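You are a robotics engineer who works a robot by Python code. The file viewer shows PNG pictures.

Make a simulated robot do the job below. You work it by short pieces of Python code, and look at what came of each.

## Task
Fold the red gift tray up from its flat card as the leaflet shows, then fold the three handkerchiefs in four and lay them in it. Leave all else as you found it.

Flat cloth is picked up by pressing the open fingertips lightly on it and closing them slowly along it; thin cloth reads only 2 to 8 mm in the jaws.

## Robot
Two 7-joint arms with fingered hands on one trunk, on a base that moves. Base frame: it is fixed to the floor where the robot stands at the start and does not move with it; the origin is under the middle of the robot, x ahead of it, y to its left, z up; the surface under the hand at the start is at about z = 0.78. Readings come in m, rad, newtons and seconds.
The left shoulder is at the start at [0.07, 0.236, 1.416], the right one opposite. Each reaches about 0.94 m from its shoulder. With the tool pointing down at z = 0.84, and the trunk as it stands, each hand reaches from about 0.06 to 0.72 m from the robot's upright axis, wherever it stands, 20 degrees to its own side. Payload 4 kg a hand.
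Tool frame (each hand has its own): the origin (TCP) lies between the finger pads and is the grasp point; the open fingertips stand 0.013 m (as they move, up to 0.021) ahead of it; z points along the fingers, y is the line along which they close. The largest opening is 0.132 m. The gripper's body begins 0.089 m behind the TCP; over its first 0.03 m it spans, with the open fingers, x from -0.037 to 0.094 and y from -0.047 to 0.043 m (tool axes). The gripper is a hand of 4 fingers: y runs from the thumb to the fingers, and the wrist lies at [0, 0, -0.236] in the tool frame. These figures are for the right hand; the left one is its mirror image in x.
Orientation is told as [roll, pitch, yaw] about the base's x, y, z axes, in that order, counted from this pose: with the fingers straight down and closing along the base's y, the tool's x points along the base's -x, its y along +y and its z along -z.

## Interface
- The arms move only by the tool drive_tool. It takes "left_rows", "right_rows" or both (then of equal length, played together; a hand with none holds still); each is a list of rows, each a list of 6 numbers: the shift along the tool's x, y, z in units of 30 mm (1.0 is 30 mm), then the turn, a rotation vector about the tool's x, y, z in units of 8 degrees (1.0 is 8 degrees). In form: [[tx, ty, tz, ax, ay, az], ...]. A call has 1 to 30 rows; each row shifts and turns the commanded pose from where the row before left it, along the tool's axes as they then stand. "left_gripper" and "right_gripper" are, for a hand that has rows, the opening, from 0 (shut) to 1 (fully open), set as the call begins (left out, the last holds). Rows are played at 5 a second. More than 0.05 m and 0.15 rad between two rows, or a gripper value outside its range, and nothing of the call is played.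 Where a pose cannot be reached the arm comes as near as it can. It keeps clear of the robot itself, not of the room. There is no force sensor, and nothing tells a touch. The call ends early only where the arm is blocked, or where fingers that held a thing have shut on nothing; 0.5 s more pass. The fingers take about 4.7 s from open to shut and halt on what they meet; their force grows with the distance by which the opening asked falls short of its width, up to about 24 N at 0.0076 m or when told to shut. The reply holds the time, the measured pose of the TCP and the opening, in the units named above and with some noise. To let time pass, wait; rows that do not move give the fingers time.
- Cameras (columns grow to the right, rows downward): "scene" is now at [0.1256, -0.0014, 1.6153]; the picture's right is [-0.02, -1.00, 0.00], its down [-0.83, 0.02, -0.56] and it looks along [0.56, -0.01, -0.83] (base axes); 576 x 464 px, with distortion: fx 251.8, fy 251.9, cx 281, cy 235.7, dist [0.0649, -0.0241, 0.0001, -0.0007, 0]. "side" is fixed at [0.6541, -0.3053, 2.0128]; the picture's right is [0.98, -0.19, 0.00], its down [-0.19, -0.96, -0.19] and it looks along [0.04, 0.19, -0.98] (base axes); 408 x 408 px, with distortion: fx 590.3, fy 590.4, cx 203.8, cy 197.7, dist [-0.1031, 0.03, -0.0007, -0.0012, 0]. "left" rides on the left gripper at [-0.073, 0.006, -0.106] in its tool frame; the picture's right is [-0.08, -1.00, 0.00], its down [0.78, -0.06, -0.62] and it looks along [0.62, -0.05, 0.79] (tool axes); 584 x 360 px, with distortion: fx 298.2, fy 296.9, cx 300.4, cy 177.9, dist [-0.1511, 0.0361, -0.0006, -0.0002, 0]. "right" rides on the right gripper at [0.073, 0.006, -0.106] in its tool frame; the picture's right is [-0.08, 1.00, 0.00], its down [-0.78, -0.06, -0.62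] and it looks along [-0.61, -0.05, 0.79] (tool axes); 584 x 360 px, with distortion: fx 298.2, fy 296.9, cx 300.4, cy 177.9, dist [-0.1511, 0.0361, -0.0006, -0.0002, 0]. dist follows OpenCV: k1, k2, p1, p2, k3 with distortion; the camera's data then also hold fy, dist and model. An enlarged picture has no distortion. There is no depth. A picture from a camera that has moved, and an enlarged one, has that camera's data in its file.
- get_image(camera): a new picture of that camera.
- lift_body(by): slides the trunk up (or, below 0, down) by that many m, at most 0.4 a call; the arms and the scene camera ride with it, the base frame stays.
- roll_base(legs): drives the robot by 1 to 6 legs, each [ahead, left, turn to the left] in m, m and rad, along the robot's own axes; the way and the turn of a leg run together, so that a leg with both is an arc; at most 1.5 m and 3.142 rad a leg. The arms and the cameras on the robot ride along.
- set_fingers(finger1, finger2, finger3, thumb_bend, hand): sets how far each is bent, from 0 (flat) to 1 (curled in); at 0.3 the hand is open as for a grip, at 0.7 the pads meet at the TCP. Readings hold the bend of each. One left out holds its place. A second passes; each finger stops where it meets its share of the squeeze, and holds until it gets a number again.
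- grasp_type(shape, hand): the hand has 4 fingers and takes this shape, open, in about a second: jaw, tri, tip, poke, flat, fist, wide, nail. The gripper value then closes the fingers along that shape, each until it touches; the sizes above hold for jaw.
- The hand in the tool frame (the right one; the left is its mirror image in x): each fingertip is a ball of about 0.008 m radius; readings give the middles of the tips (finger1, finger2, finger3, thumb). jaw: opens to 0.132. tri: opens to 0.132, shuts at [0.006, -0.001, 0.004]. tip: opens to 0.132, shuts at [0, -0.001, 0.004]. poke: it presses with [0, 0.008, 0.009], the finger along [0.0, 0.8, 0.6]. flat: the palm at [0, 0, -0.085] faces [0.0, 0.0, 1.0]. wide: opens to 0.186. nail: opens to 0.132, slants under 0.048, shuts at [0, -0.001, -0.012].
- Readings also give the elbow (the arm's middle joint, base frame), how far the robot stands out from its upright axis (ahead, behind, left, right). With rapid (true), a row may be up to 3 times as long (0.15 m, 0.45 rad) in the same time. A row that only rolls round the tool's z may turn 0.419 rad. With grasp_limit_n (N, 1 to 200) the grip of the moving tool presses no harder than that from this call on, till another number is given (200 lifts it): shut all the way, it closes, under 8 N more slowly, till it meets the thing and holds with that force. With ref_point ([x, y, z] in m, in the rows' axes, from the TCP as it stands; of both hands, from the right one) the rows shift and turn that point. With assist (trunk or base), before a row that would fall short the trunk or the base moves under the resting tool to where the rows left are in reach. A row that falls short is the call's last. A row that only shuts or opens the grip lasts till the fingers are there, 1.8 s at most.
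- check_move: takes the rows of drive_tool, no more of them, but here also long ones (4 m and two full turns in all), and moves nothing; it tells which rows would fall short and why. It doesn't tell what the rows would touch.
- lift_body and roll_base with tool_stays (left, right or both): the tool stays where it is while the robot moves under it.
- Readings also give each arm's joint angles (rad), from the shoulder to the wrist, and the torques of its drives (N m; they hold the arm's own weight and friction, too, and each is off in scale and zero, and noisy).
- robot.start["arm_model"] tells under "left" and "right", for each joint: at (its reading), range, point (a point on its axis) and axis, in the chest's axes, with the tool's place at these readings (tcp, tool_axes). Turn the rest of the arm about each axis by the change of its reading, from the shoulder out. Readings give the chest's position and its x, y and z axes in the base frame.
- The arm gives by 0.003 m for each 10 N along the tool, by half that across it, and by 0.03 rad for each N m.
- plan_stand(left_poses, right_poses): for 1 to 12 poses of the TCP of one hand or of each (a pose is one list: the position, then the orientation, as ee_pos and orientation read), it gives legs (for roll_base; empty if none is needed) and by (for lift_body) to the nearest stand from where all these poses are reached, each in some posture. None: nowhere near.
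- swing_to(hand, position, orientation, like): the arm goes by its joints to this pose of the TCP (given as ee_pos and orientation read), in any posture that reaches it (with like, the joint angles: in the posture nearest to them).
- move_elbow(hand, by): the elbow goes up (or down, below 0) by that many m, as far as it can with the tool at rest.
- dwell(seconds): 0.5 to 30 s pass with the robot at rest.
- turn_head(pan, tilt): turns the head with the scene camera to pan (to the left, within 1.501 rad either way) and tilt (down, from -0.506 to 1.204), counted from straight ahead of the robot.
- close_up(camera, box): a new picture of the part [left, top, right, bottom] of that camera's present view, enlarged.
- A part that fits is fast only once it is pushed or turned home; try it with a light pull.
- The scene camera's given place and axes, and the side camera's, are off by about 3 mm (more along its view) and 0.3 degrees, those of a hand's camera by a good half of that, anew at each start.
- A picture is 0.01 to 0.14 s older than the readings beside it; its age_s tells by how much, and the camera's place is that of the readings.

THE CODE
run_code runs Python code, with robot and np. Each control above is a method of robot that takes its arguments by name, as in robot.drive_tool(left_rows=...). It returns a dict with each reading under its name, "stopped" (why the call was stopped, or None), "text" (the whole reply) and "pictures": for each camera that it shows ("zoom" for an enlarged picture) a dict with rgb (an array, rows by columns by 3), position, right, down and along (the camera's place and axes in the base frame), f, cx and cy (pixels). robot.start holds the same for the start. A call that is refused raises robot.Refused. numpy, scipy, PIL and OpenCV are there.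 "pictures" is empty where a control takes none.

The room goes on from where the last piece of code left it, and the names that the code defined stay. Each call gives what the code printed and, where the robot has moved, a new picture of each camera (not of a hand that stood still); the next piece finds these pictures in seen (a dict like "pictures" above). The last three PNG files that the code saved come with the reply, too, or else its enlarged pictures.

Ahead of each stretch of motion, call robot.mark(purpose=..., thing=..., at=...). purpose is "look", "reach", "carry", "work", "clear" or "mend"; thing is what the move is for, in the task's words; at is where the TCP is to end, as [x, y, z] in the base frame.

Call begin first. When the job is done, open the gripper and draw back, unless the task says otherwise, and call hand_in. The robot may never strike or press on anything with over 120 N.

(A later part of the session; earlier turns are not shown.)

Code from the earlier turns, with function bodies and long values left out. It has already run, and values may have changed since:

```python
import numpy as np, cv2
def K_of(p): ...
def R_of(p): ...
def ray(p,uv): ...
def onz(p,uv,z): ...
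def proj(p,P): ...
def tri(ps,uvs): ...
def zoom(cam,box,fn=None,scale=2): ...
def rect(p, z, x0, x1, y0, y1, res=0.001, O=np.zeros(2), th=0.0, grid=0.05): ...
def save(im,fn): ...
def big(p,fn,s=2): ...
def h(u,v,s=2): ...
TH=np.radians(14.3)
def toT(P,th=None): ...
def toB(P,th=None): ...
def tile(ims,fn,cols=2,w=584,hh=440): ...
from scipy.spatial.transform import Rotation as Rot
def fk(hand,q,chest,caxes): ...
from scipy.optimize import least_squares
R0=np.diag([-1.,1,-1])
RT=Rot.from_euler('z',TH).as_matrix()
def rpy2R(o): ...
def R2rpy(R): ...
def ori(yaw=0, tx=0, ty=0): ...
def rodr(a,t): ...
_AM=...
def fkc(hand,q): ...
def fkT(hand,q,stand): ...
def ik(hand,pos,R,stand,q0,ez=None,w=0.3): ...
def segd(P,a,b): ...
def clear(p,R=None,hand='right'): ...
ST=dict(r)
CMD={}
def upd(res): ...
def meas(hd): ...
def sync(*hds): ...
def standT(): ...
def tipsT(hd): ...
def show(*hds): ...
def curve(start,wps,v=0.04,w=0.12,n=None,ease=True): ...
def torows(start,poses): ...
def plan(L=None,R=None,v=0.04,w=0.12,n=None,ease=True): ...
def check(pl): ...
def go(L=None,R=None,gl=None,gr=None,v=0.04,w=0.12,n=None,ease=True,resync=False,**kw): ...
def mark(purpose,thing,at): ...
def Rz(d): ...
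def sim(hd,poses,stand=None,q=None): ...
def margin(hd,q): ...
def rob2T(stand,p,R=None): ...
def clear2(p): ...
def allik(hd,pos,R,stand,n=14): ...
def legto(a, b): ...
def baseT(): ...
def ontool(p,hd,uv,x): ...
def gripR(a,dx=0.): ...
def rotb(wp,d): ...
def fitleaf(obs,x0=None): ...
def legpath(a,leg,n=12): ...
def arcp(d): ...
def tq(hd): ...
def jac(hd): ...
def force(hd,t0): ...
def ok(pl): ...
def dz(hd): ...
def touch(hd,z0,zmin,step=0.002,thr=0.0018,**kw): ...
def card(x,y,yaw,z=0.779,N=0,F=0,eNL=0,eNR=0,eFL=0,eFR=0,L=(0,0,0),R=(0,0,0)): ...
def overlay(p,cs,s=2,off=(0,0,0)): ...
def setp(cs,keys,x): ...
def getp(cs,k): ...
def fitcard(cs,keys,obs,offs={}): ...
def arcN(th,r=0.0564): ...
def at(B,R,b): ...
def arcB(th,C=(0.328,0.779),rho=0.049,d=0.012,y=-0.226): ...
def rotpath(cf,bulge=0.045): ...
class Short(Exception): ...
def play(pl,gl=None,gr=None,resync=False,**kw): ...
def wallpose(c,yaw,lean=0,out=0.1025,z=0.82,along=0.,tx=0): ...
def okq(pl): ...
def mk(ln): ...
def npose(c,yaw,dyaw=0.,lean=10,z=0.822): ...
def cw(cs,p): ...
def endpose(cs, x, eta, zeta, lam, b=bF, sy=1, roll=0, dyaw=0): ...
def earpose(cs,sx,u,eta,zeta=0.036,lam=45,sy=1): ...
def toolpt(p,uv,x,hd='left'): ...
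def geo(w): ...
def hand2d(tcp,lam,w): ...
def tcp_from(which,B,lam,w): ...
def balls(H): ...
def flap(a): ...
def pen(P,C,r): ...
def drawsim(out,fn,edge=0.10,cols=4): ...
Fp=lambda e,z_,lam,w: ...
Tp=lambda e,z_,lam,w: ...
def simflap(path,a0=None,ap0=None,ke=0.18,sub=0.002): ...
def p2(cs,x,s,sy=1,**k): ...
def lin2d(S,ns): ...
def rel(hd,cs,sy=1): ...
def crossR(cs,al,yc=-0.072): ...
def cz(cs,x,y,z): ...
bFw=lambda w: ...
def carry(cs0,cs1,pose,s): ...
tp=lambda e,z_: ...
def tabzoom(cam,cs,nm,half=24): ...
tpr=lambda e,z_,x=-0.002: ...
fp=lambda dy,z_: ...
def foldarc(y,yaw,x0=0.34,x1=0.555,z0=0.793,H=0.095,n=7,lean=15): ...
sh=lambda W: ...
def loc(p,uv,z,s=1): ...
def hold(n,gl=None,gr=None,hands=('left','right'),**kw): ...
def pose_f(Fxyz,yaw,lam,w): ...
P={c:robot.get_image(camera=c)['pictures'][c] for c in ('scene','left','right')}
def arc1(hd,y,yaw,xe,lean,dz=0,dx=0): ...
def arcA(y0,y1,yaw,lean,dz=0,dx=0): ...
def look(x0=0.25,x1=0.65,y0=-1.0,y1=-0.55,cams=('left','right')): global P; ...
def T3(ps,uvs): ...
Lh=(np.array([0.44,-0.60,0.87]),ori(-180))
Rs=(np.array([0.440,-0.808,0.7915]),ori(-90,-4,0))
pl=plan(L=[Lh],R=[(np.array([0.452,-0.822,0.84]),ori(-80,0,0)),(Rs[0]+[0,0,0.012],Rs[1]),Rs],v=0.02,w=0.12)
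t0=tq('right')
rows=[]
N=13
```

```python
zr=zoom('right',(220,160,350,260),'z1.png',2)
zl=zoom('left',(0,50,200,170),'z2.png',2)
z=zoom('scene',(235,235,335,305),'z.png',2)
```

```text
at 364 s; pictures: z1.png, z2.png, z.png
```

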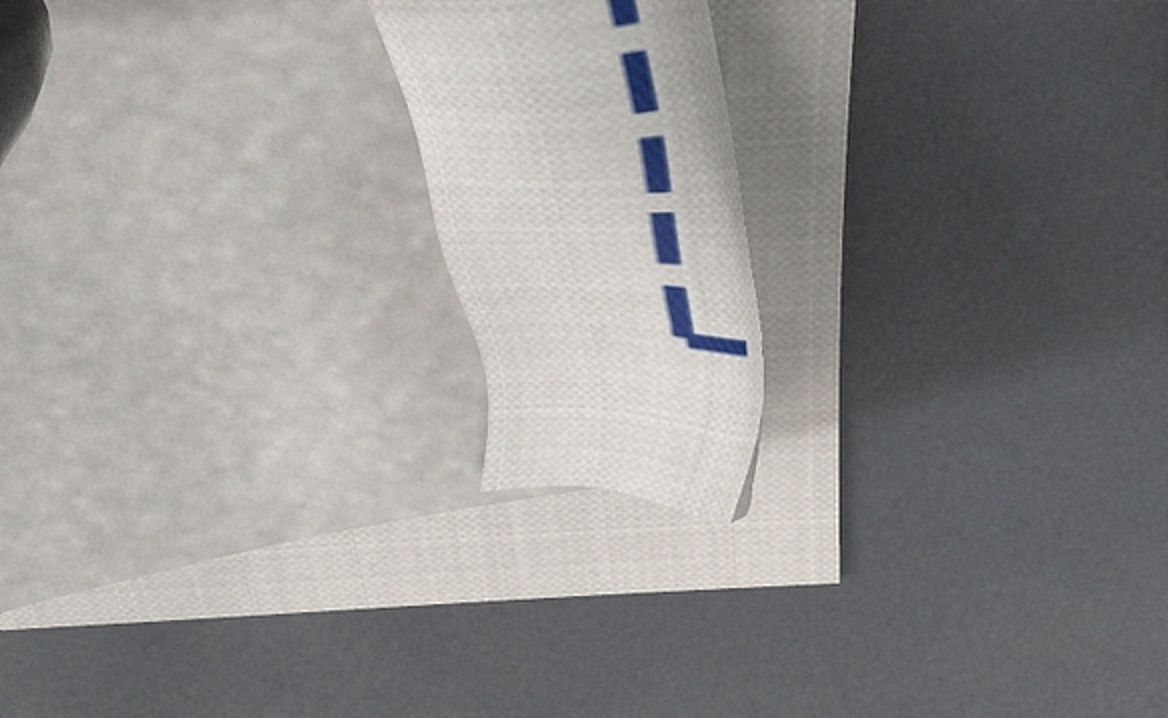

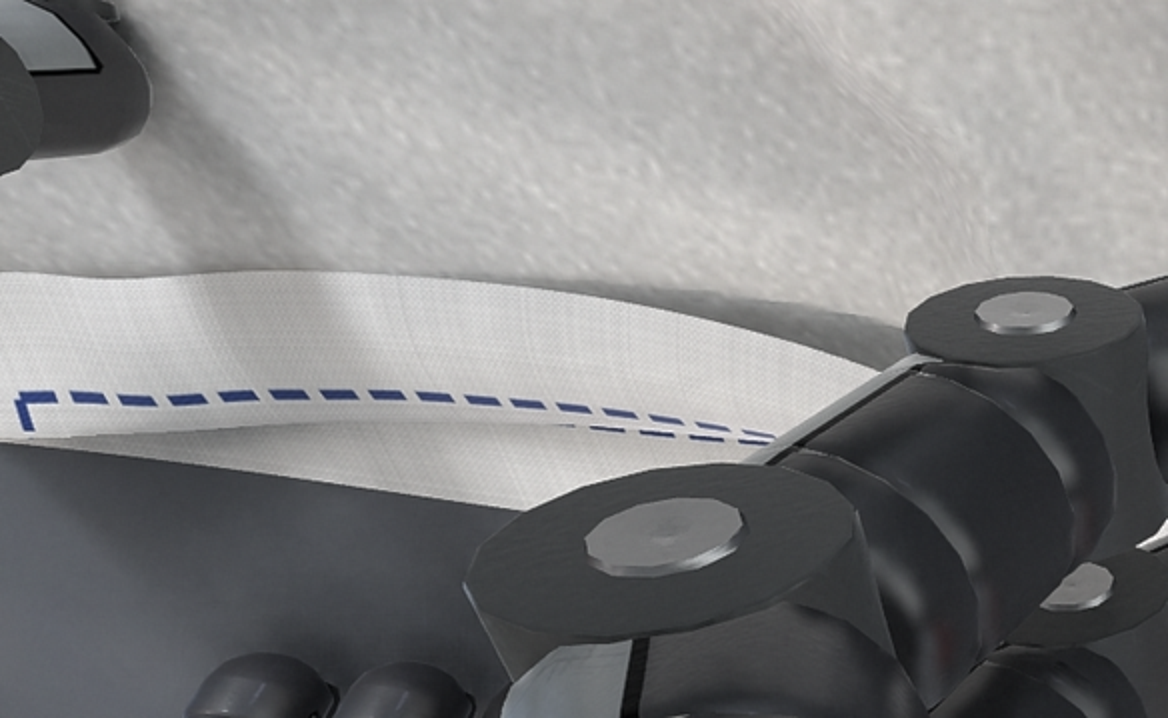

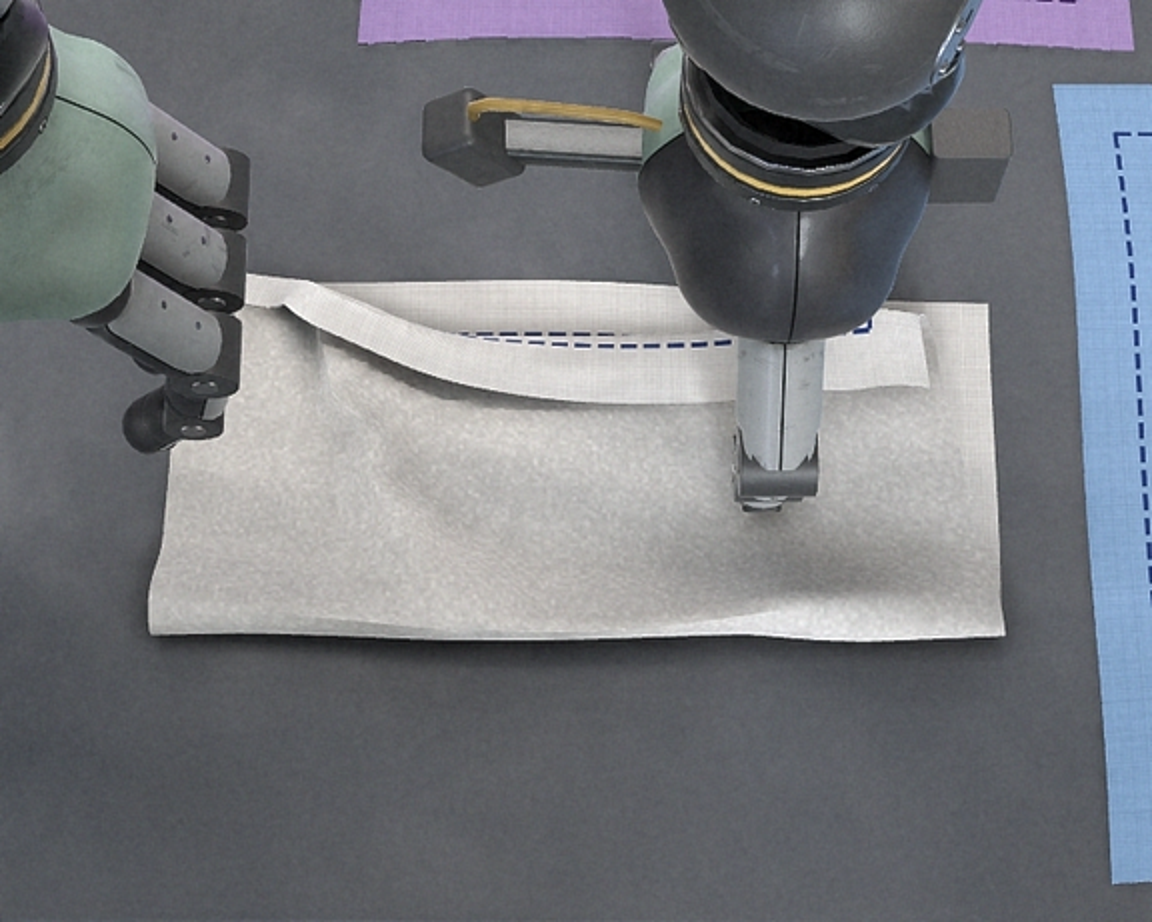

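```python
bT=np.array(ST['right_fingertips'])[3]; print(bT)
def thumbpose(x,y,z,yaw,tilt,b=None): return at([x,y,z],Rz(yaw+90)@ori(-90,-tilt,0),bT if b is None else b)
p_=[thumbpose(0.432,-0.808,0.7872,-90,8),thumbpose(0.445,-0.808,0.7872,-90,16),thumbpose(0.474,-0.808,0.7872,-90,18)]
pl=plan(R=p_,v=0.006,w=0.07); print(len(pl['right']),okq(pl))
mark('mend','white handkerchief',p_[-1][0])
play(pl)
show('right'); print(np.round(tipsT('right'),4))
look(cams=('right','left'))
```

```text
[ 0.0002 -0.0496  0.0038]
10 (True, '')
t 366.3 stopped None stand [ 0.031 -0.741  1.417  0.009]
right T [ 0.521  -0.809   0.8071] d [ 1.  -0.8  1. ] dR [-0.2 -0.1  0.1] z [ 0.31 -0.   -0.95] y [0.95 0.   0.31] w 0.085 jaw
   q [ 1.09  0.34 -1.92  1.5  -0.84 -0.7   2.6 ] tq [16.57 -1.26  6.77  2.04  0.33 -0.23  0.04] elb [ 0.39 -1.06  1.25]
[[ 0.5701 -0.786   0.8166]
 [ 0.571  -0.8086  0.8162]
 [ 0.571  -0.8307  0.8171]
 [ 0.4727 -0.8092  0.7868]]
at 366 s; pictures: scene, right, side, h.png, r.png
```

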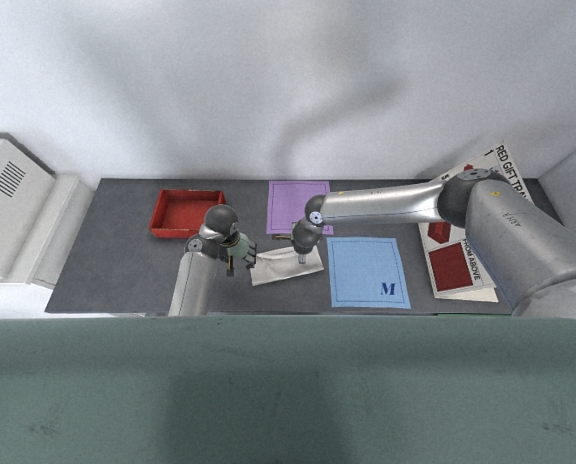

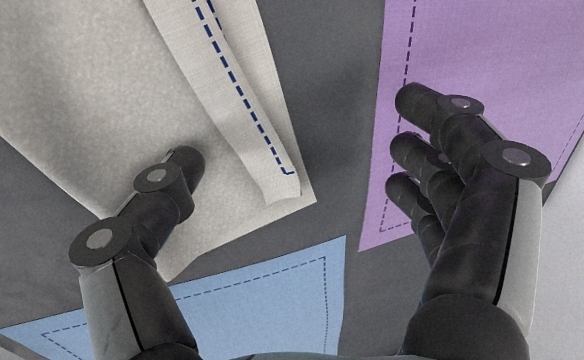

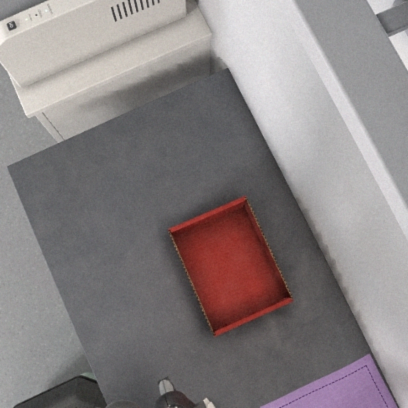

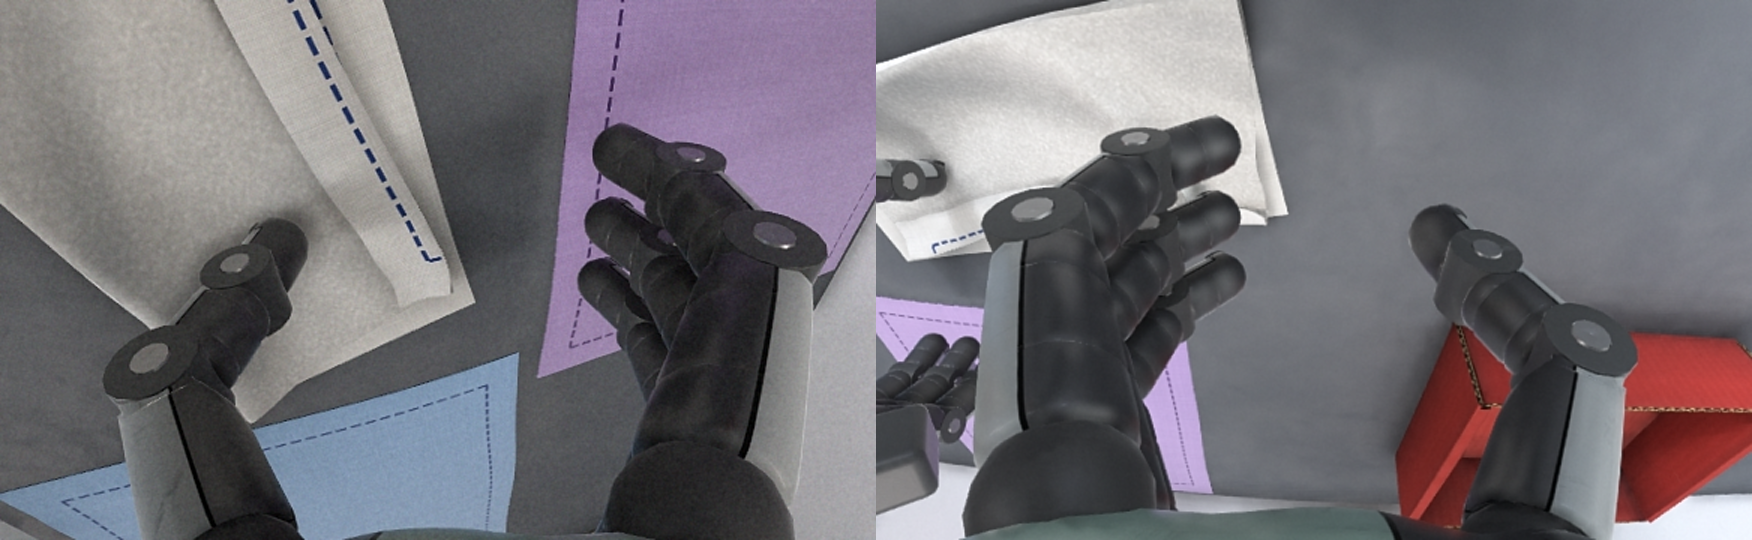

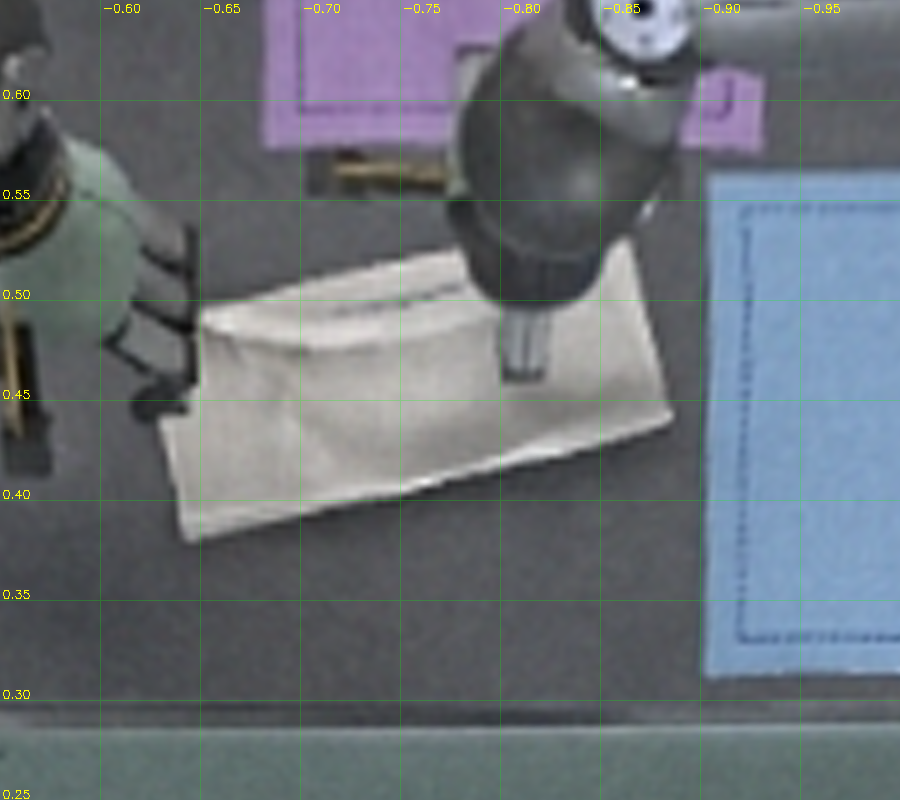

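```python
z=zoom('scene',(235,230,335,300),'z.png',2)
print('R cam: far-right',loc(P['right'],(474,302),0.7755,1.5),'near-right',loc(P['right'],(246,421),0.779,1.5),'cuff corner',loc(P['right'],(399,306),0.781,1.5),'ridge end',loc(P['right'],(451,290),0.781,1.5))
print('blue far-left',loc(P['right'],(518,353),0.7755,1.5),'blue near-left',loc(P['right'],(0,492),0.7755,1.5),'purple near-right',loc(P['right'],(538,377),0.7755,1.5))
print('L cam: far-left',loc(P['left'],(1287-876,214),0.7785,1.5),'left edge',loc(P['left'],(1247-876,40),0.7785,1.5),'far-right',loc(P['left'],(907-876,261),0.7785,1.5))
save(rect(z,0.780,0.35,0.58,-0.92,-0.59,res=0.0003,th=TH,grid=0.02),'r.png')
```

```text
R cam: far-right [ 0.5363 -0.8666  0.7755] near-right [ 0.4281 -0.8968  0.779 ] cuff corner [ 0.5041 -0.8525  0.781 ] ridge end [ 0.5253 -0.8515  0.781 ]
blue far-left [ 0.5579 -0.9094  0.7755] blue near-left [ 0.3097 -0.9053  0.7755] purple near-right [ 0.5705 -0.9351  0.7755]
L cam: far-left [ 0.4886 -0.6164  0.7785] left edge [ 0.4049 -0.6359  0.7785] far-right [ 0.5386 -0.8587  0.7785]
at 366 s; pictures: z.png, r.png
```

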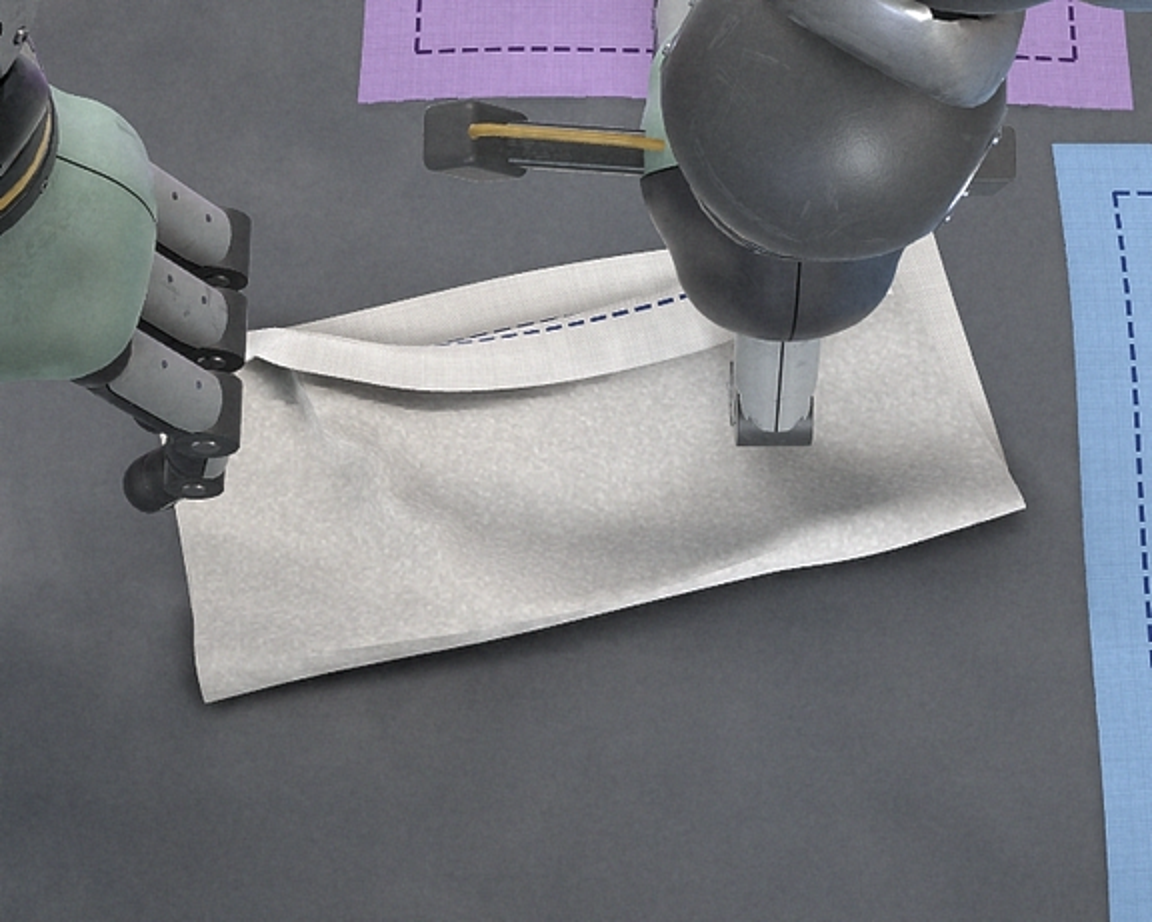

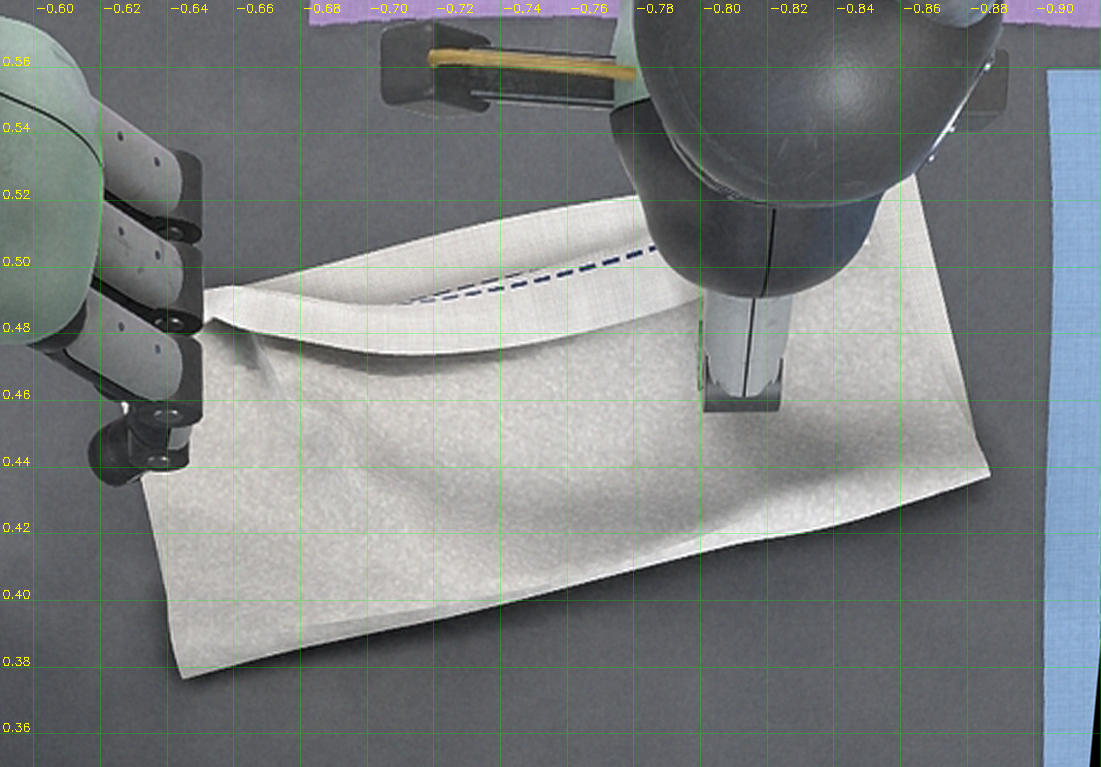

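```python
def P_th(xyz,yaw,tilt,w): # thumb ball at xyz; tilt toward the thumb
    return at(xyz,Rz(yaw+90)@ori(-90,-tilt,0),np.array([0,-(w/2+0.0085),0.004]))
Rh=pose_f([0.466,-0.8515,0.7870],14,3,0.027)
c=CMD['right']
WR=[(c[0]+[-0.003,-0.003,0.018],Rz(3)@ori(-90,-14,0)),(np.array([0.485,-0.855,0.83]),ori(-30)),(Rh[0]+[0,0,0.014],Rh[1]),Rh]
Le=P_th([0.457,-0.688,0.7940],-150,25,0.04)
WL=[(np.array([0.45,-0.63,0.855]),Rz(-80)@ori(-90,-8,0)),(Le[0]+[-0.004,0.012,0.02],Le[1]),Le]
pr=curve(CMD['right'],WR,v=0.02,w=0.13); n=len(pr); print(n)
pl={'right':pr,'left':[CMD['left']]*5+curve(CMD['left'],WL,n=n-5)}
print(okq(pl))
sw=[P_th([0.490,-0.698,0.7938],-150,25,0.04),P_th([0.511,-0.722,0.7938],-150,25,0.04),P_th([0.519,-0.745,0.7938],-150,25,0.04)]
pl2={'left':pl['left']+curve(Le,sw,v=0.012),}
pl2['right']=pr+[pr[-1]]*(len(pl2['left'])-n); print(len(pl2['left']),okq(pl2))
```

```text
17
(False, "left hand would fall short: row 11, 12, 13, 14, 15, 16, 17 (row 11: the arm would meet the robot's body; short")
26 (False, 'left hand would fall short: row 11, 12, 13, 14, 15, 16, 17, 20, 21, 22, 23, 24, 25, 26 (row 11: the arm would ')
at 366 s; pictures: scene, side
```

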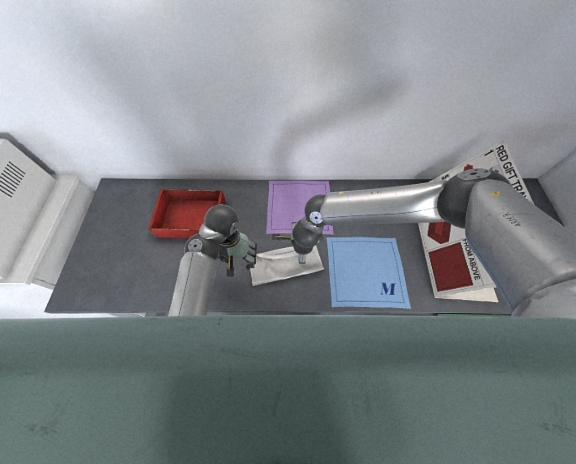

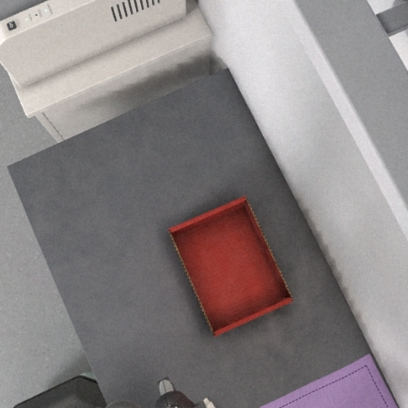

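```python
ok(pl2)
o=sim('left',pl2['left'])
for i in (4,8,10,12,16,20,25): print(i,np.round(o[i][0],2),np.round(o[i][3][3],3),np.round(pl2['left'][i][0],3))
print(np.round(_AM['left'][4],2))
```

```text
left hand would fall short: row 11, 12, 13, 14, 15, 16, 17, 20, 21, 22, 23, 24, 25, 26 (row 11: the arm would meet the robot's body; short by 0.01 m and 0.07 rad; another posture of the arm reaches the last pose; with assist the robot looks for a place from which the rows are in reach)
4 [-0.1  -0.09 -0.1   1.84 -0.48 -1.78 -1.01] [ 0.094 -0.538  1.07 ] [ 0.44 -0.6   0.87]
8 [-0.11 -0.18 -0.03  1.79 -0.42 -1.66 -0.97] [ 0.09  -0.568  1.075] [ 0.451 -0.632  0.854]
10 [-0.14 -0.23  0.01  1.78 -0.39 -1.57 -0.95] [ 0.081 -0.585  1.078] [ 0.455 -0.651  0.848]
12 [-0.17 -0.29  0.04  1.77 -0.37 -1.47 -0.92] [ 0.072 -0.602  1.084] [ 0.459 -0.671  0.842]
16 [-0.18 -0.32  0.04  1.65 -0.3  -1.26 -0.89] [ 0.068 -0.615  1.088] [ 0.469 -0.709  0.81 ]
20 [-0.07 -0.31  0.02  1.54 -0.26 -1.25 -0.87] [ 0.104 -0.611  1.086] [ 0.506 -0.722  0.809]
25 [ 0.02 -0.31 -0.1   1.41 -0.16 -1.21 -0.83] [ 0.134 -0.612  1.088] [ 0.531 -0.766  0.809]
[[-1.15  2.97]
 [-0.4   2.57]
 [-2.57  2.57]
 [ 0.03  2.51]
 [-1.47  1.47]
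 [-2.01  2.01]
 [-3.    3.  ]]
at 366 s; pictures: scene, side
```

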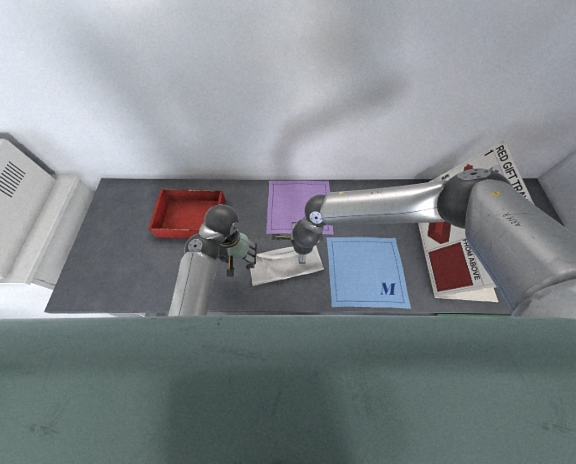

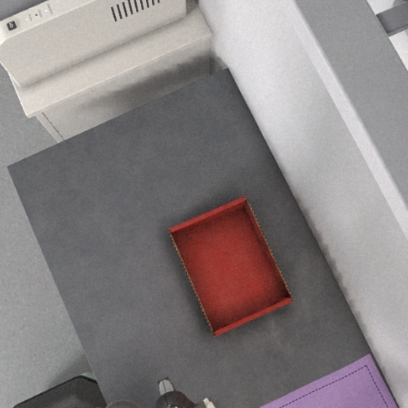

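```python
q=np.array(ST['left_joint angles'])
for ez in (1.09,1.12,1.16,1.20,1.24):
    q,ep,er,pts=ik('left',*CMD['left'],standT(),q,ez=ez,w=3); print(ez,np.round(q,2),round(ep,4),round(er,3),np.round(pts[3],3))
```

```text
1.09 [ 0.02 -0.36  0.29  1.72 -1.38 -1.93 -0.51] 0.0 0.0 [ 0.135 -0.618  1.09 ]
1.12 [ 0.05 -0.4   0.35  1.71 -1.47 -1.97 -0.48] 0.0009 0.003 [ 0.142 -0.63   1.095]
1.16 [ 0.05 -0.4   0.35  1.7  -1.47 -1.97 -0.48] 0.001 0.004 [ 0.143 -0.63   1.096]
1.2 [ 0.05 -0.4   0.35  1.7  -1.47 -1.97 -0.48] 0.0013 0.005 [ 0.144 -0.63   1.096]
1.24 [ 0.05 -0.4   0.35  1.7  -1.47 -1.97 -0.48] 0.0018 0.006 [ 0.144 -0.63   1.096]
at 366 s; pictures: none, as the robot has not moved
```

```python
q=np.array(ST['left_joint angles']); q[1]+=0.3; q[2]-=0.4; q[4]+=0.5
for ez in (1.09,1.12,1.16,1.20,1.24):
    q,ep,er,pts=ik('left',*CMD['left'],standT(),q,ez=ez,w=3); print(ez,np.round(q,2),round(ep,4),round(er,3),np.round(pts[3],3))
print(robot.move_elbow.__doc__)
```

```text
1.09 [ 0.21  0.29 -0.87  1.72  1.38 -1.93 -2.09] 0.0 0.0 [ 0.187 -0.428  1.09 ]
1.12 [ 0.26  0.31 -0.94  1.71  1.47 -1.97 -2.12] 0.0012 0.004 [ 0.2   -0.421  1.096]
1.16 [ 0.27  0.32 -0.96  1.71  1.47 -1.98 -2.1 ] 0.0031 0.01 [ 0.204 -0.418  1.098]
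1.2 [ 0.29  0.33 -0.98  1.71  1.47 -2.   -2.08] 0.0051 0.016 [ 0.208 -0.415  1.1  ]
1.24 [ 0.3   0.34 -1.    1.72  1.47 -2.01 -2.07] 0.0068 0.022 [ 0.211 -0.413  1.102]
None
at 366 s; pictures: none, as the robot has not moved
```

```python
def nullpath(hd,pose,q,steps=40,sg=1):
    out=[]; st=standT(); q,_,_,pts=ik(hd,*pose,st,q); prev=None
    for i in range(steps):
        # numeric null vector
        p0,a0,R0_=fkT(hd,q,st); J=np.zeros((6,7))
        for j in range(7):
            dq=q.copy(); dq[j]+=1e-5; p1,a1,R1_=fkT(hd,dq,st); J[:3,j]=(p1[7]-p0[7])/1e-5; J[3:,j]=Rot.from_matrix(R1_@R0_.T).as_rotvec()/1e-5
        nv=np.linalg.svd(J)[2][-1]
        if prev is None: nv=nv*np.sign(-nv[2])*sg
        elif nv@prev<0: nv=-nv
        prev=nv; q2,ep,er,pts=ik(hd,*pose,st,q+0.2*nv)
        if np.abs(q2-q).max()<0.01: break
        q=q2; out.append((q,pts[3]))
    return out
q0=np.array(ST['left_joint angles'])
for nm,pose in (('a',(np.array([0.45,-0.62,0.86]),Rz(-60)@ori(-90,-25,0))),('b',(np.array([0.45,-0.62,0.86]),Rz(-30)@ori(-90,-25,0))),('c',(np.array([0.45,-0.62,0.86]),ori(-165,-25,0)))):
    o=nullpath('left',pose,q0); print(nm,len(o))
    for qq,e in o[::4]+o[-1:]: print('   ',np.round(qq,2),np.round(e,2))
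```

```text
a 0
b 26
    [-0.37 -0.21 -0.02  1.98 -0.16 -1.25 -0.47] [ 0.   -0.58  1.09]
    [-0.3   0.07 -0.12  1.96 -0.55 -1.2   0.16] [ 0.02 -0.49  1.08]
    [-0.14  0.41 -0.39  1.95 -0.73 -1.08  0.75] [ 0.08 -0.38  1.09]
    [ 0.19  0.71 -0.85  1.95 -0.7  -0.95  1.2 ] [ 0.17 -0.3   1.15]
    [ 0.62  0.82 -1.41  1.96 -0.59 -0.85  1.51] [ 0.25 -0.27  1.21]
    [ 1.07  0.76 -1.98  1.97 -0.45 -0.77  1.79] [ 0.33 -0.28  1.28]
    [ 1.45  0.51 -2.5   1.98 -0.24 -0.71  2.11] [ 0.4  -0.35  1.35]
    [ 1.49  0.45 -2.57  1.98 -0.2  -0.7   2.17] [ 0.41 -0.37  1.37]
c 21
    [-0.04  0.5  -0.8   1.97  0.11 -1.29 -0.52] [ 0.1  -0.36  1.1 ]
    [ 0.14  0.61 -0.91  1.96 -0.37 -1.28  0.08] [ 0.15 -0.33  1.12]
    [ 0.43  0.67 -1.19  1.94 -0.73 -1.21  0.65] [ 0.23 -0.31  1.16]
    [ 0.83  0.65 -1.64  1.93 -0.86 -1.1   1.12] [ 0.31 -0.32  1.22]
    [ 1.23  0.48 -2.15  1.93 -0.81 -0.95  1.53] [ 0.39 -0.37  1.3 ]
    [ 1.51  0.15 -2.57  1.95 -0.64 -0.8   1.9 ] [ 0.44 -0.47  1.37]
    [ 1.51  0.15 -2.57  1.95 -0.64 -0.8   1.9 ] [ 0.44 -0.47  1.37]
at 366 s; pictures: none, as the robot has not moved
```

```python
La=(np.array([0.45,-0.615,0.862]),Rz(-52)@ori(-90,-25,0))
pl={'right':pr,'left':curve(CMD['left'],[La],n=len(pr))}
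print(okq(pl))
mark('mend','white handkerchief',Rh[0])
play(pl,gr=0.027/0.132,gl=0.04/0.132)
show()
r=upd(robot.move_elbow(hand='left',by=0.15)); print(r['text'][-400:])
show(); print(np.round(tipsT('right'),4))
look(cams=('left','right'))
```

```text
(True, '')
t 372.1 stopped None stand [ 0.031 -0.741  1.416  0.009]
left T [ 0.4468 -0.61    0.8642] d [-3.2  5.   2.2] dR [  8.3   2.9 -12.6] z [ 0.15 -0.24 -0.96] y [ 0.4  -0.87  0.28] w 0.0391 jaw
   q [-0.07 -0.15 -0.24  1.82  1.38 -1.62 -2.29] tq [ 4.61 -3.89 -0.9  10.02 -0.35  0.04 -0.13] elb [ 0.1  -0.56  1.07]
right T [ 0.4722 -0.8729  0.7918] d [ 1.1 -0.8  0.9] dR [ 0.  -0.1 -0.2] z [-0.01  0.05 -1.  ] y [-0.24  0.97  0.05] w 0.0281 jaw
   q [ 1.27  0.39 -2.21  1.5  -0.76 -0.2   0.87] tq [16.95 -0.35  5.5   0.81  0.27 -0.01  0.07] elb [ 0.41 -1.08  1.3 ]
9, 0.871]
right_joint torques: [17.14, 0.03, 5.39, 1.2, 0.12, 0.09, 0.05]
right_elbow: [0.665, -0.9481, 1.3021]
trunk travel left (down, up): [-0.896, 0.044]
robot x, y, heading: [0.2084, -0.7126, 0.259]
stands out: [0.52, 0.29, 0.3, 0.43]
chest position: [0.2133, -0.7106, 1.4164]
chest axes: [[0.9676, 0.2525, -0.0026], [-0.2525, 0.9676, 0.0004], [0.0027, 0.0003, 1.0]]
head pan, tilt: [0.0, 1.098]
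t 372.5 stopped None stand [ 0.031 -0.741  1.416  0.009]
left T [ 0.4467 -0.6101  0.8641] d [-3.3  4.9  2.1] dR [  8.3   2.9 -12.6] z [ 0.15 -0.24 -0.96] y [ 0.4  -0.87  0.28] w 0.0391 jaw
   q [-0.07 -0.15 -0.24  1.82  1.38 -1.62 -2.29] tq [ 5.42 -3.82 -1.44 10.44 -0.2   0.08 -0.14] elb [ 0.1  -0.56  1.07]
right T [ 0.4724 -0.8731  0.7923] d [ 1.2 -1.   1.4] dR [-0.  -0.1 -0.2] z [-0.01  0.05 -1.  ] y [-0.24  0.97  0.05] w 0.0267 jaw
   q [ 1.27  0.39 -2.21  1.5  -0.76 -0.2   0.87] tq [17.14  0.03  5.39  1.2   0.12  0.09  0.05] elb [ 0.41 -1.08  1.3 ]
[[ 0.4441 -0.8569  0.7886]
 [ 0.4679 -0.8532  0.7881]
 [ 0.4889 -0.8461  0.788 ]
 [ 0.4778 -0.8952  0.7875]]
at 373 s; pictures: scene, right, left, side, h.png, r.png
```

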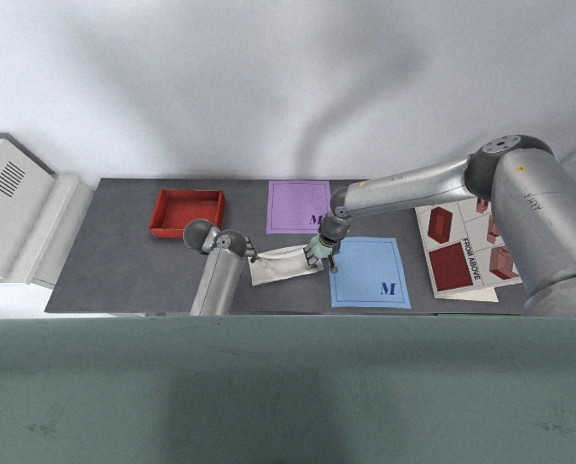

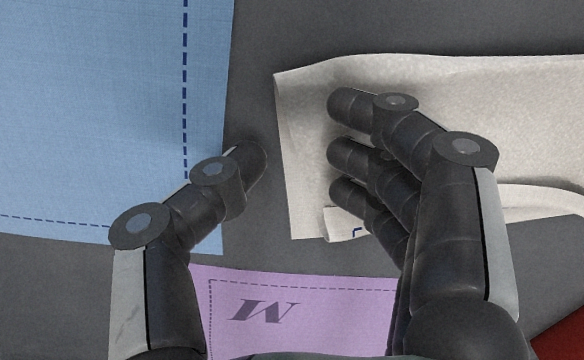

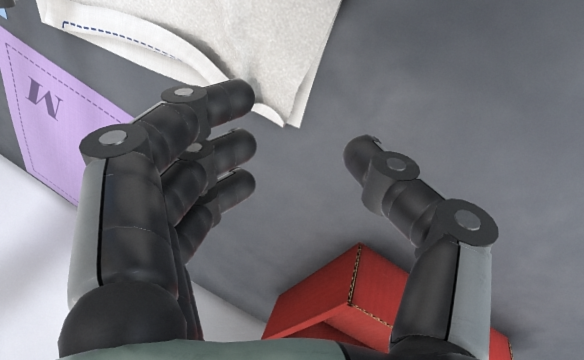

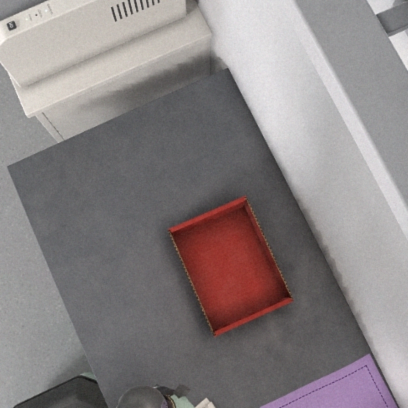

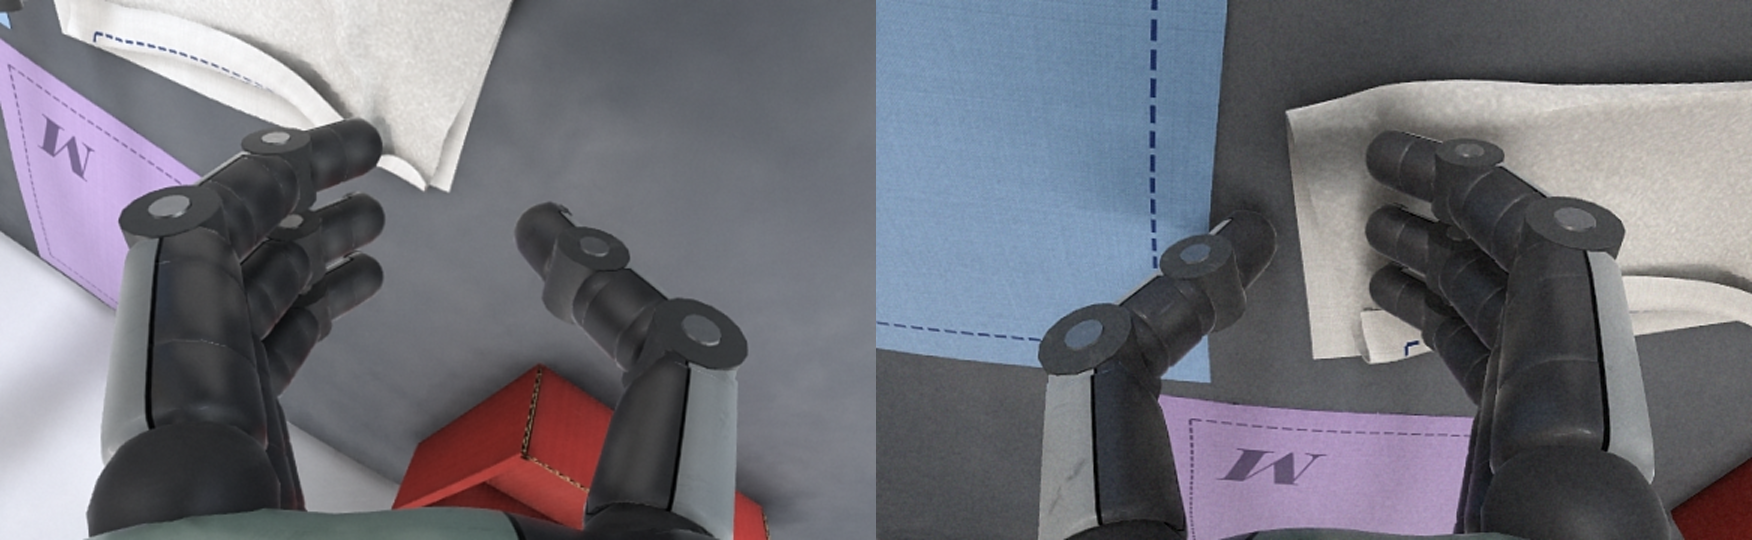

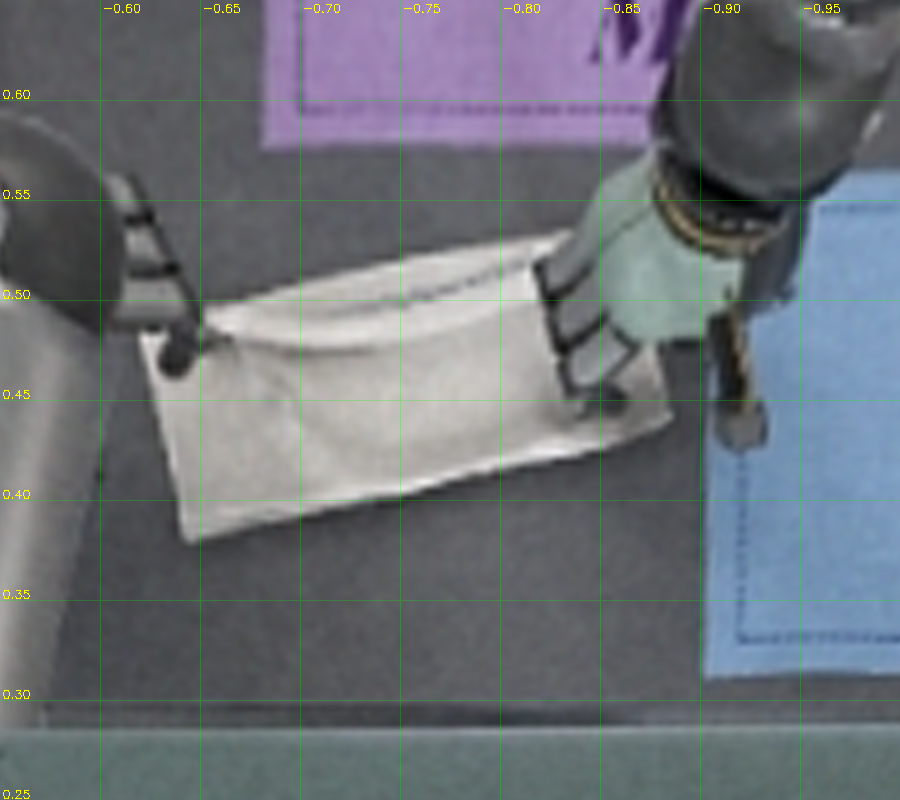

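```python
sync('left')
print([l for l in r['text'].split('\n') if 'elbow' in l.lower() or 'reach' in l][:5], r['stopped'])
q0=np.array(ST['left_joint angles']); st=standT()
Lt=(Le[0]+[-0.006,0.03,0.05],Le[1]); print(Lt[0])
for seed in ([0.6,0.6,-1.4,1.8,-0.5,-0.9,1.0],[1.0,0.45,-1.9,1.7,-0.6,-0.7,1.4],[0.3,0.5,-1.0,1.8,-0.2,-1.1,0.3]):
    q1,ep,er,pts=ik('left',*Lt,st,np.array(seed)); print(np.round(q1,2),round(ep,4),np.round(pts[3],2))
    print('   path',[tuple(np.round(fkT('left',q0+(q1-q0)*u,st)[0][7],2).tolist()) for u in np.linspace(0,1,7)])
```

```text
['left_elbow: [0.2381, -0.5212, 1.0731]', 'left hand out of reach, approached as far as the arm can: row 1', 'right_elbow: [0.665, -0.9481, 1.3021]'] None
[ 0.4631 -0.6789  0.8597]
[ 0.67  0.7  -1.33  1.81 -0.79 -0.59  1.11] 0.0 [ 0.28 -0.3   1.2 ]
   path [(0.45, -0.61, 0.87), (0.55, -0.6, 0.92), (0.63, -0.63, 0.98), (0.66, -0.7, 1.02), (0.63, -0.76, 1.0), (0.56, -0.76, 0.93), (0.46, -0.68, 0.86)]
[ 1.06  0.67 -1.86  1.83 -0.56 -0.48  1.34] 0.0 [ 0.34 -0.31  1.27]
   path [(0.45, -0.61, 0.87), (0.57, -0.63, 0.95), (0.65, -0.7, 1.04), (0.66, -0.79, 1.09), (0.61, -0.85, 1.05), (0.54, -0.82, 0.95), (0.46, -0.68, 0.86)]
[ 0.32  0.57 -0.83  1.78 -0.99 -0.75  0.88] 0.0 [ 0.21 -0.34  1.13]
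   path [(0.45, -0.61, 0.87), (0.52, -0.58, 0.89), (0.59, -0.59, 0.93), (0.63, -0.63, 0.95), (0.61, -0.69, 0.95), (0.56, -0.71, 0.91), (0.46, -0.68, 0.86)]
at 373 s; pictures: none, as the robot has not moved
```

```python
def ikpos(hd,pos,q0,fixed):
    # keep TCP at pos with joints 1-4, others fixed
    def f(x):
        q=np.r_[x,fixed]; return np.r_[(fkT(hd,q,st)[0][7]-pos)*10,0.05*(x-q0[:4])]
    s=least_squares(f,q0[:4]); return np.r_[s.x,fixed]
q=q0.copy(); path=[]
for j5,j6,pos in ((1.38,-1.45,(0.448,-0.615,0.864)),(1.3,-1.3,(0.45,-0.62,0.864)),(1.0,-1.22,(0.452,-0.625,0.864)),(0.6,-1.18,(0.455,-0.63,0.864)),(0.25,-1.15,(0.458,-0.635,0.864))):
    q=ikpos('left',np.array(pos),q,[j5,j6,-0.88-j5*0.98]); p_,a_,R_=fkT('left',q,st); path.append((p_[7],R_))
    print(np.round(q,2),np.round(p_[7],3),np.round(p_[3],2),'z',np.round(R_[:,2],2),'y',np.round(R_[:,1],2))
print(np.round(Le[1][:,2],2),np.round(Le[1][:,1],2))
pl=plan(L=path,v=0.02,w=0.1); print(len(pl['left']),okq(pl))
```

```text
[-0.1  -0.2  -0.28  1.83  1.38 -1.45 -2.23] [ 0.448 -0.615  0.864] [ 0.09 -0.58  1.08] z [ 0.2  -0.15 -0.97] y [ 0.45 -0.86  0.23]
[-0.15 -0.24 -0.32  1.85  1.3  -1.3  -2.15] [ 0.45  -0.62   0.864] [ 0.08 -0.6   1.08] z [ 0.26 -0.08 -0.96] y [ 0.46 -0.87  0.19]
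[-0.25 -0.24 -0.31  1.91  1.   -1.22 -1.86] [ 0.452 -0.625  0.864] [ 0.04 -0.6   1.08] z [ 0.33 -0.07 -0.94] y [ 0.47 -0.85  0.23]
[-0.34 -0.19 -0.27  1.96  0.6  -1.18 -1.47] [ 0.455 -0.63   0.864] [ 0.01 -0.58  1.09] z [ 0.4  -0.11 -0.91] y [ 0.48 -0.82  0.31]
[-0.38 -0.15 -0.22  1.97  0.25 -1.15 -1.12] [ 0.458 -0.635  0.864] [-0.   -0.56  1.09] z [ 0.43 -0.15 -0.89] y [ 0.48 -0.79  0.37]
[ 0.21 -0.37 -0.91] [ 0.45 -0.78  0.42]
6 (False, "left hand would fall short: row 2, 3, 4, 5, 6 (row 2: the arm would meet the robot's body; short by 0.004 m an")
at 373 s; pictures: scene, side
```

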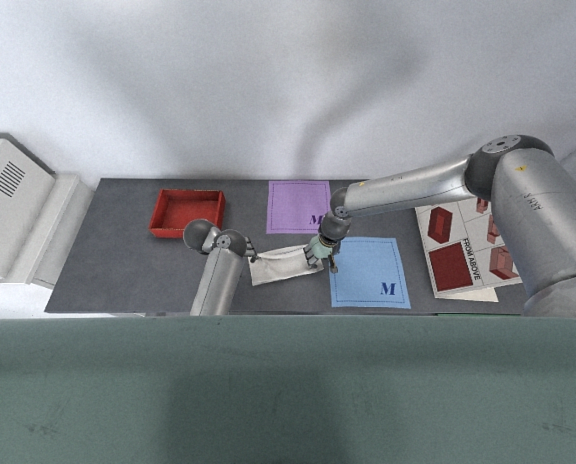

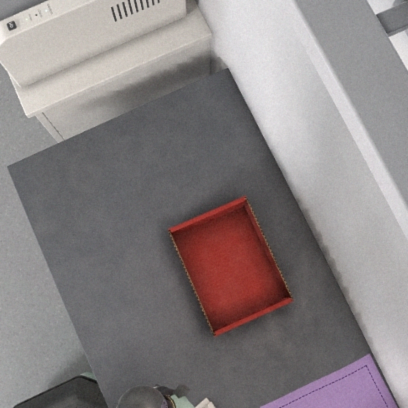

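```python
for end in ((0.48,-0.585,0.88),(0.49,-0.60,0.885),(0.47,-0.57,0.88)):
    q=q0.copy(); path=[]; p0_=CMD['left'][0]
    for (j5,j6,u) in ((1.38,-1.45,0.35),(1.3,-1.3,0.7),(1.0,-1.22,0.9),(0.6,-1.18,1),(0.25,-1.15,1)):
        q=ikpos('left',p0_+(np.array(end)-p0_)*u,q,[j5,j6,-0.88-j5*0.98]); p_,a_,R_=fkT('left',q,st); path.append((p_[7],R_))
    pl=plan(L=path,v=0.02,w=0.1); print(end,np.round(q,2),len(pl['left']),okq(pl))
```

```text
(0.48, -0.585, 0.88) [-0.35 -0.1  -0.16  2.01  0.25 -1.15 -1.12] 7 (False, "left hand would fall short: row 1, 2, 3, 4, 5, 6 (row 1: the arm would meet the robot's body; short by 0.004 m")
(0.49, -0.6, 0.885) [-0.32 -0.12 -0.18  1.99  0.25 -1.15 -1.12] 7 (False, "left hand would fall short: row 1, 2, 3, 4, 5, 6 (row 1: the arm would meet the robot's body; short by 0.005 m")
(0.47, -0.57, 0.88) [-0.38 -0.09 -0.14  2.03  0.25 -1.15 -1.12] 7 (False, "left hand would fall short: row 2, 3, 4, 5, 6 (row 2: the arm would meet the robot's body; short by 0.01 m and")
at 373 s; pictures: scene, side
```

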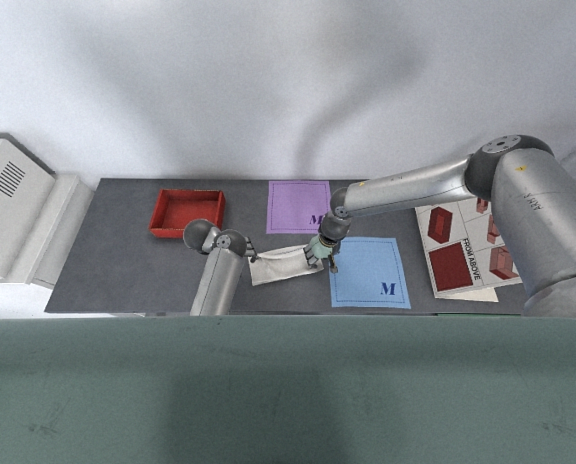

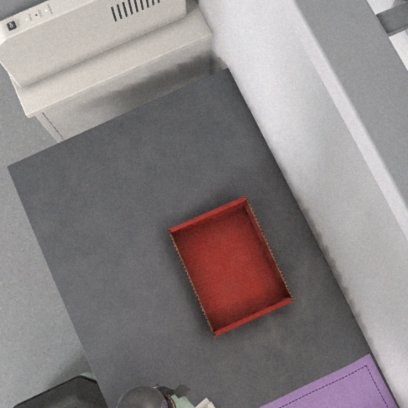

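```python
def R2rpy(RTf):
    return Rot.from_matrix((RT@RTf)@R0.T).as_euler('xyz')
print(R2rpy(meas('left')[1]),ST['left_orientation'])
assert np.abs(rpy2R(R2rpy(Lt[1]))-RT@Lt[1]).max()<1e-6
q1,ep,er,pts=ik('left',*Lt,st,np.array([0.7,0.6,-1.45,1.8,-0.5,-0.8,1.0])); print(np.round(q1,2))
mark('mend','white handkerchief',Lt[0])
try:
    r=upd(robot.swing_to(hand='left',position=[float(x) for x in RT@Lt[0]],orientation=[float(x) for x in R2rpy(Lt[1])],like=[float(x) for x in q1]))
    CMD['left']=Lt
except robot.Refused as e: print('refused',e)
show()
look(cams=('left','right'))
```

```text
[ 0.286  0.033 -2.452] [0.286, 0.033, -2.452]
[ 0.73  0.7  -1.41  1.81 -0.76 -0.57  1.15]
t 377.1 stopped None stand [ 0.032 -0.74   1.416  0.009]
left T [ 0.4629 -0.6791  0.8596] d [-0.2 -0.2 -0.1] dR [-0.2 -0.1  0.2] z [ 0.21 -0.37 -0.9 ] y [ 0.45 -0.78  0.43] w 0.0391 jaw
   q [ 0.73  0.71 -1.41  1.83 -0.74 -0.58  1.15] tq [ 9.85  1.95  9.61  7.01  0.67  0.24 -0.11] elb [ 0.29 -0.3   1.21]
right T [ 0.4722 -0.8727  0.7922] d [ 1.  -0.6  1.3] dR [-0.2 -0.  -0.3] z [-0.01  0.05 -1.  ] y [-0.24  0.97  0.05] w 0.0273 jaw
   q [ 1.28  0.39 -2.21  1.51 -0.77 -0.2   0.87] tq [16.69  0.39  5.56  0.8   0.24  0.08 -0.01] elb [ 0.41 -1.08  1.3 ]
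at 377 s; pictures: scene, left, side, h.png, r.png
```

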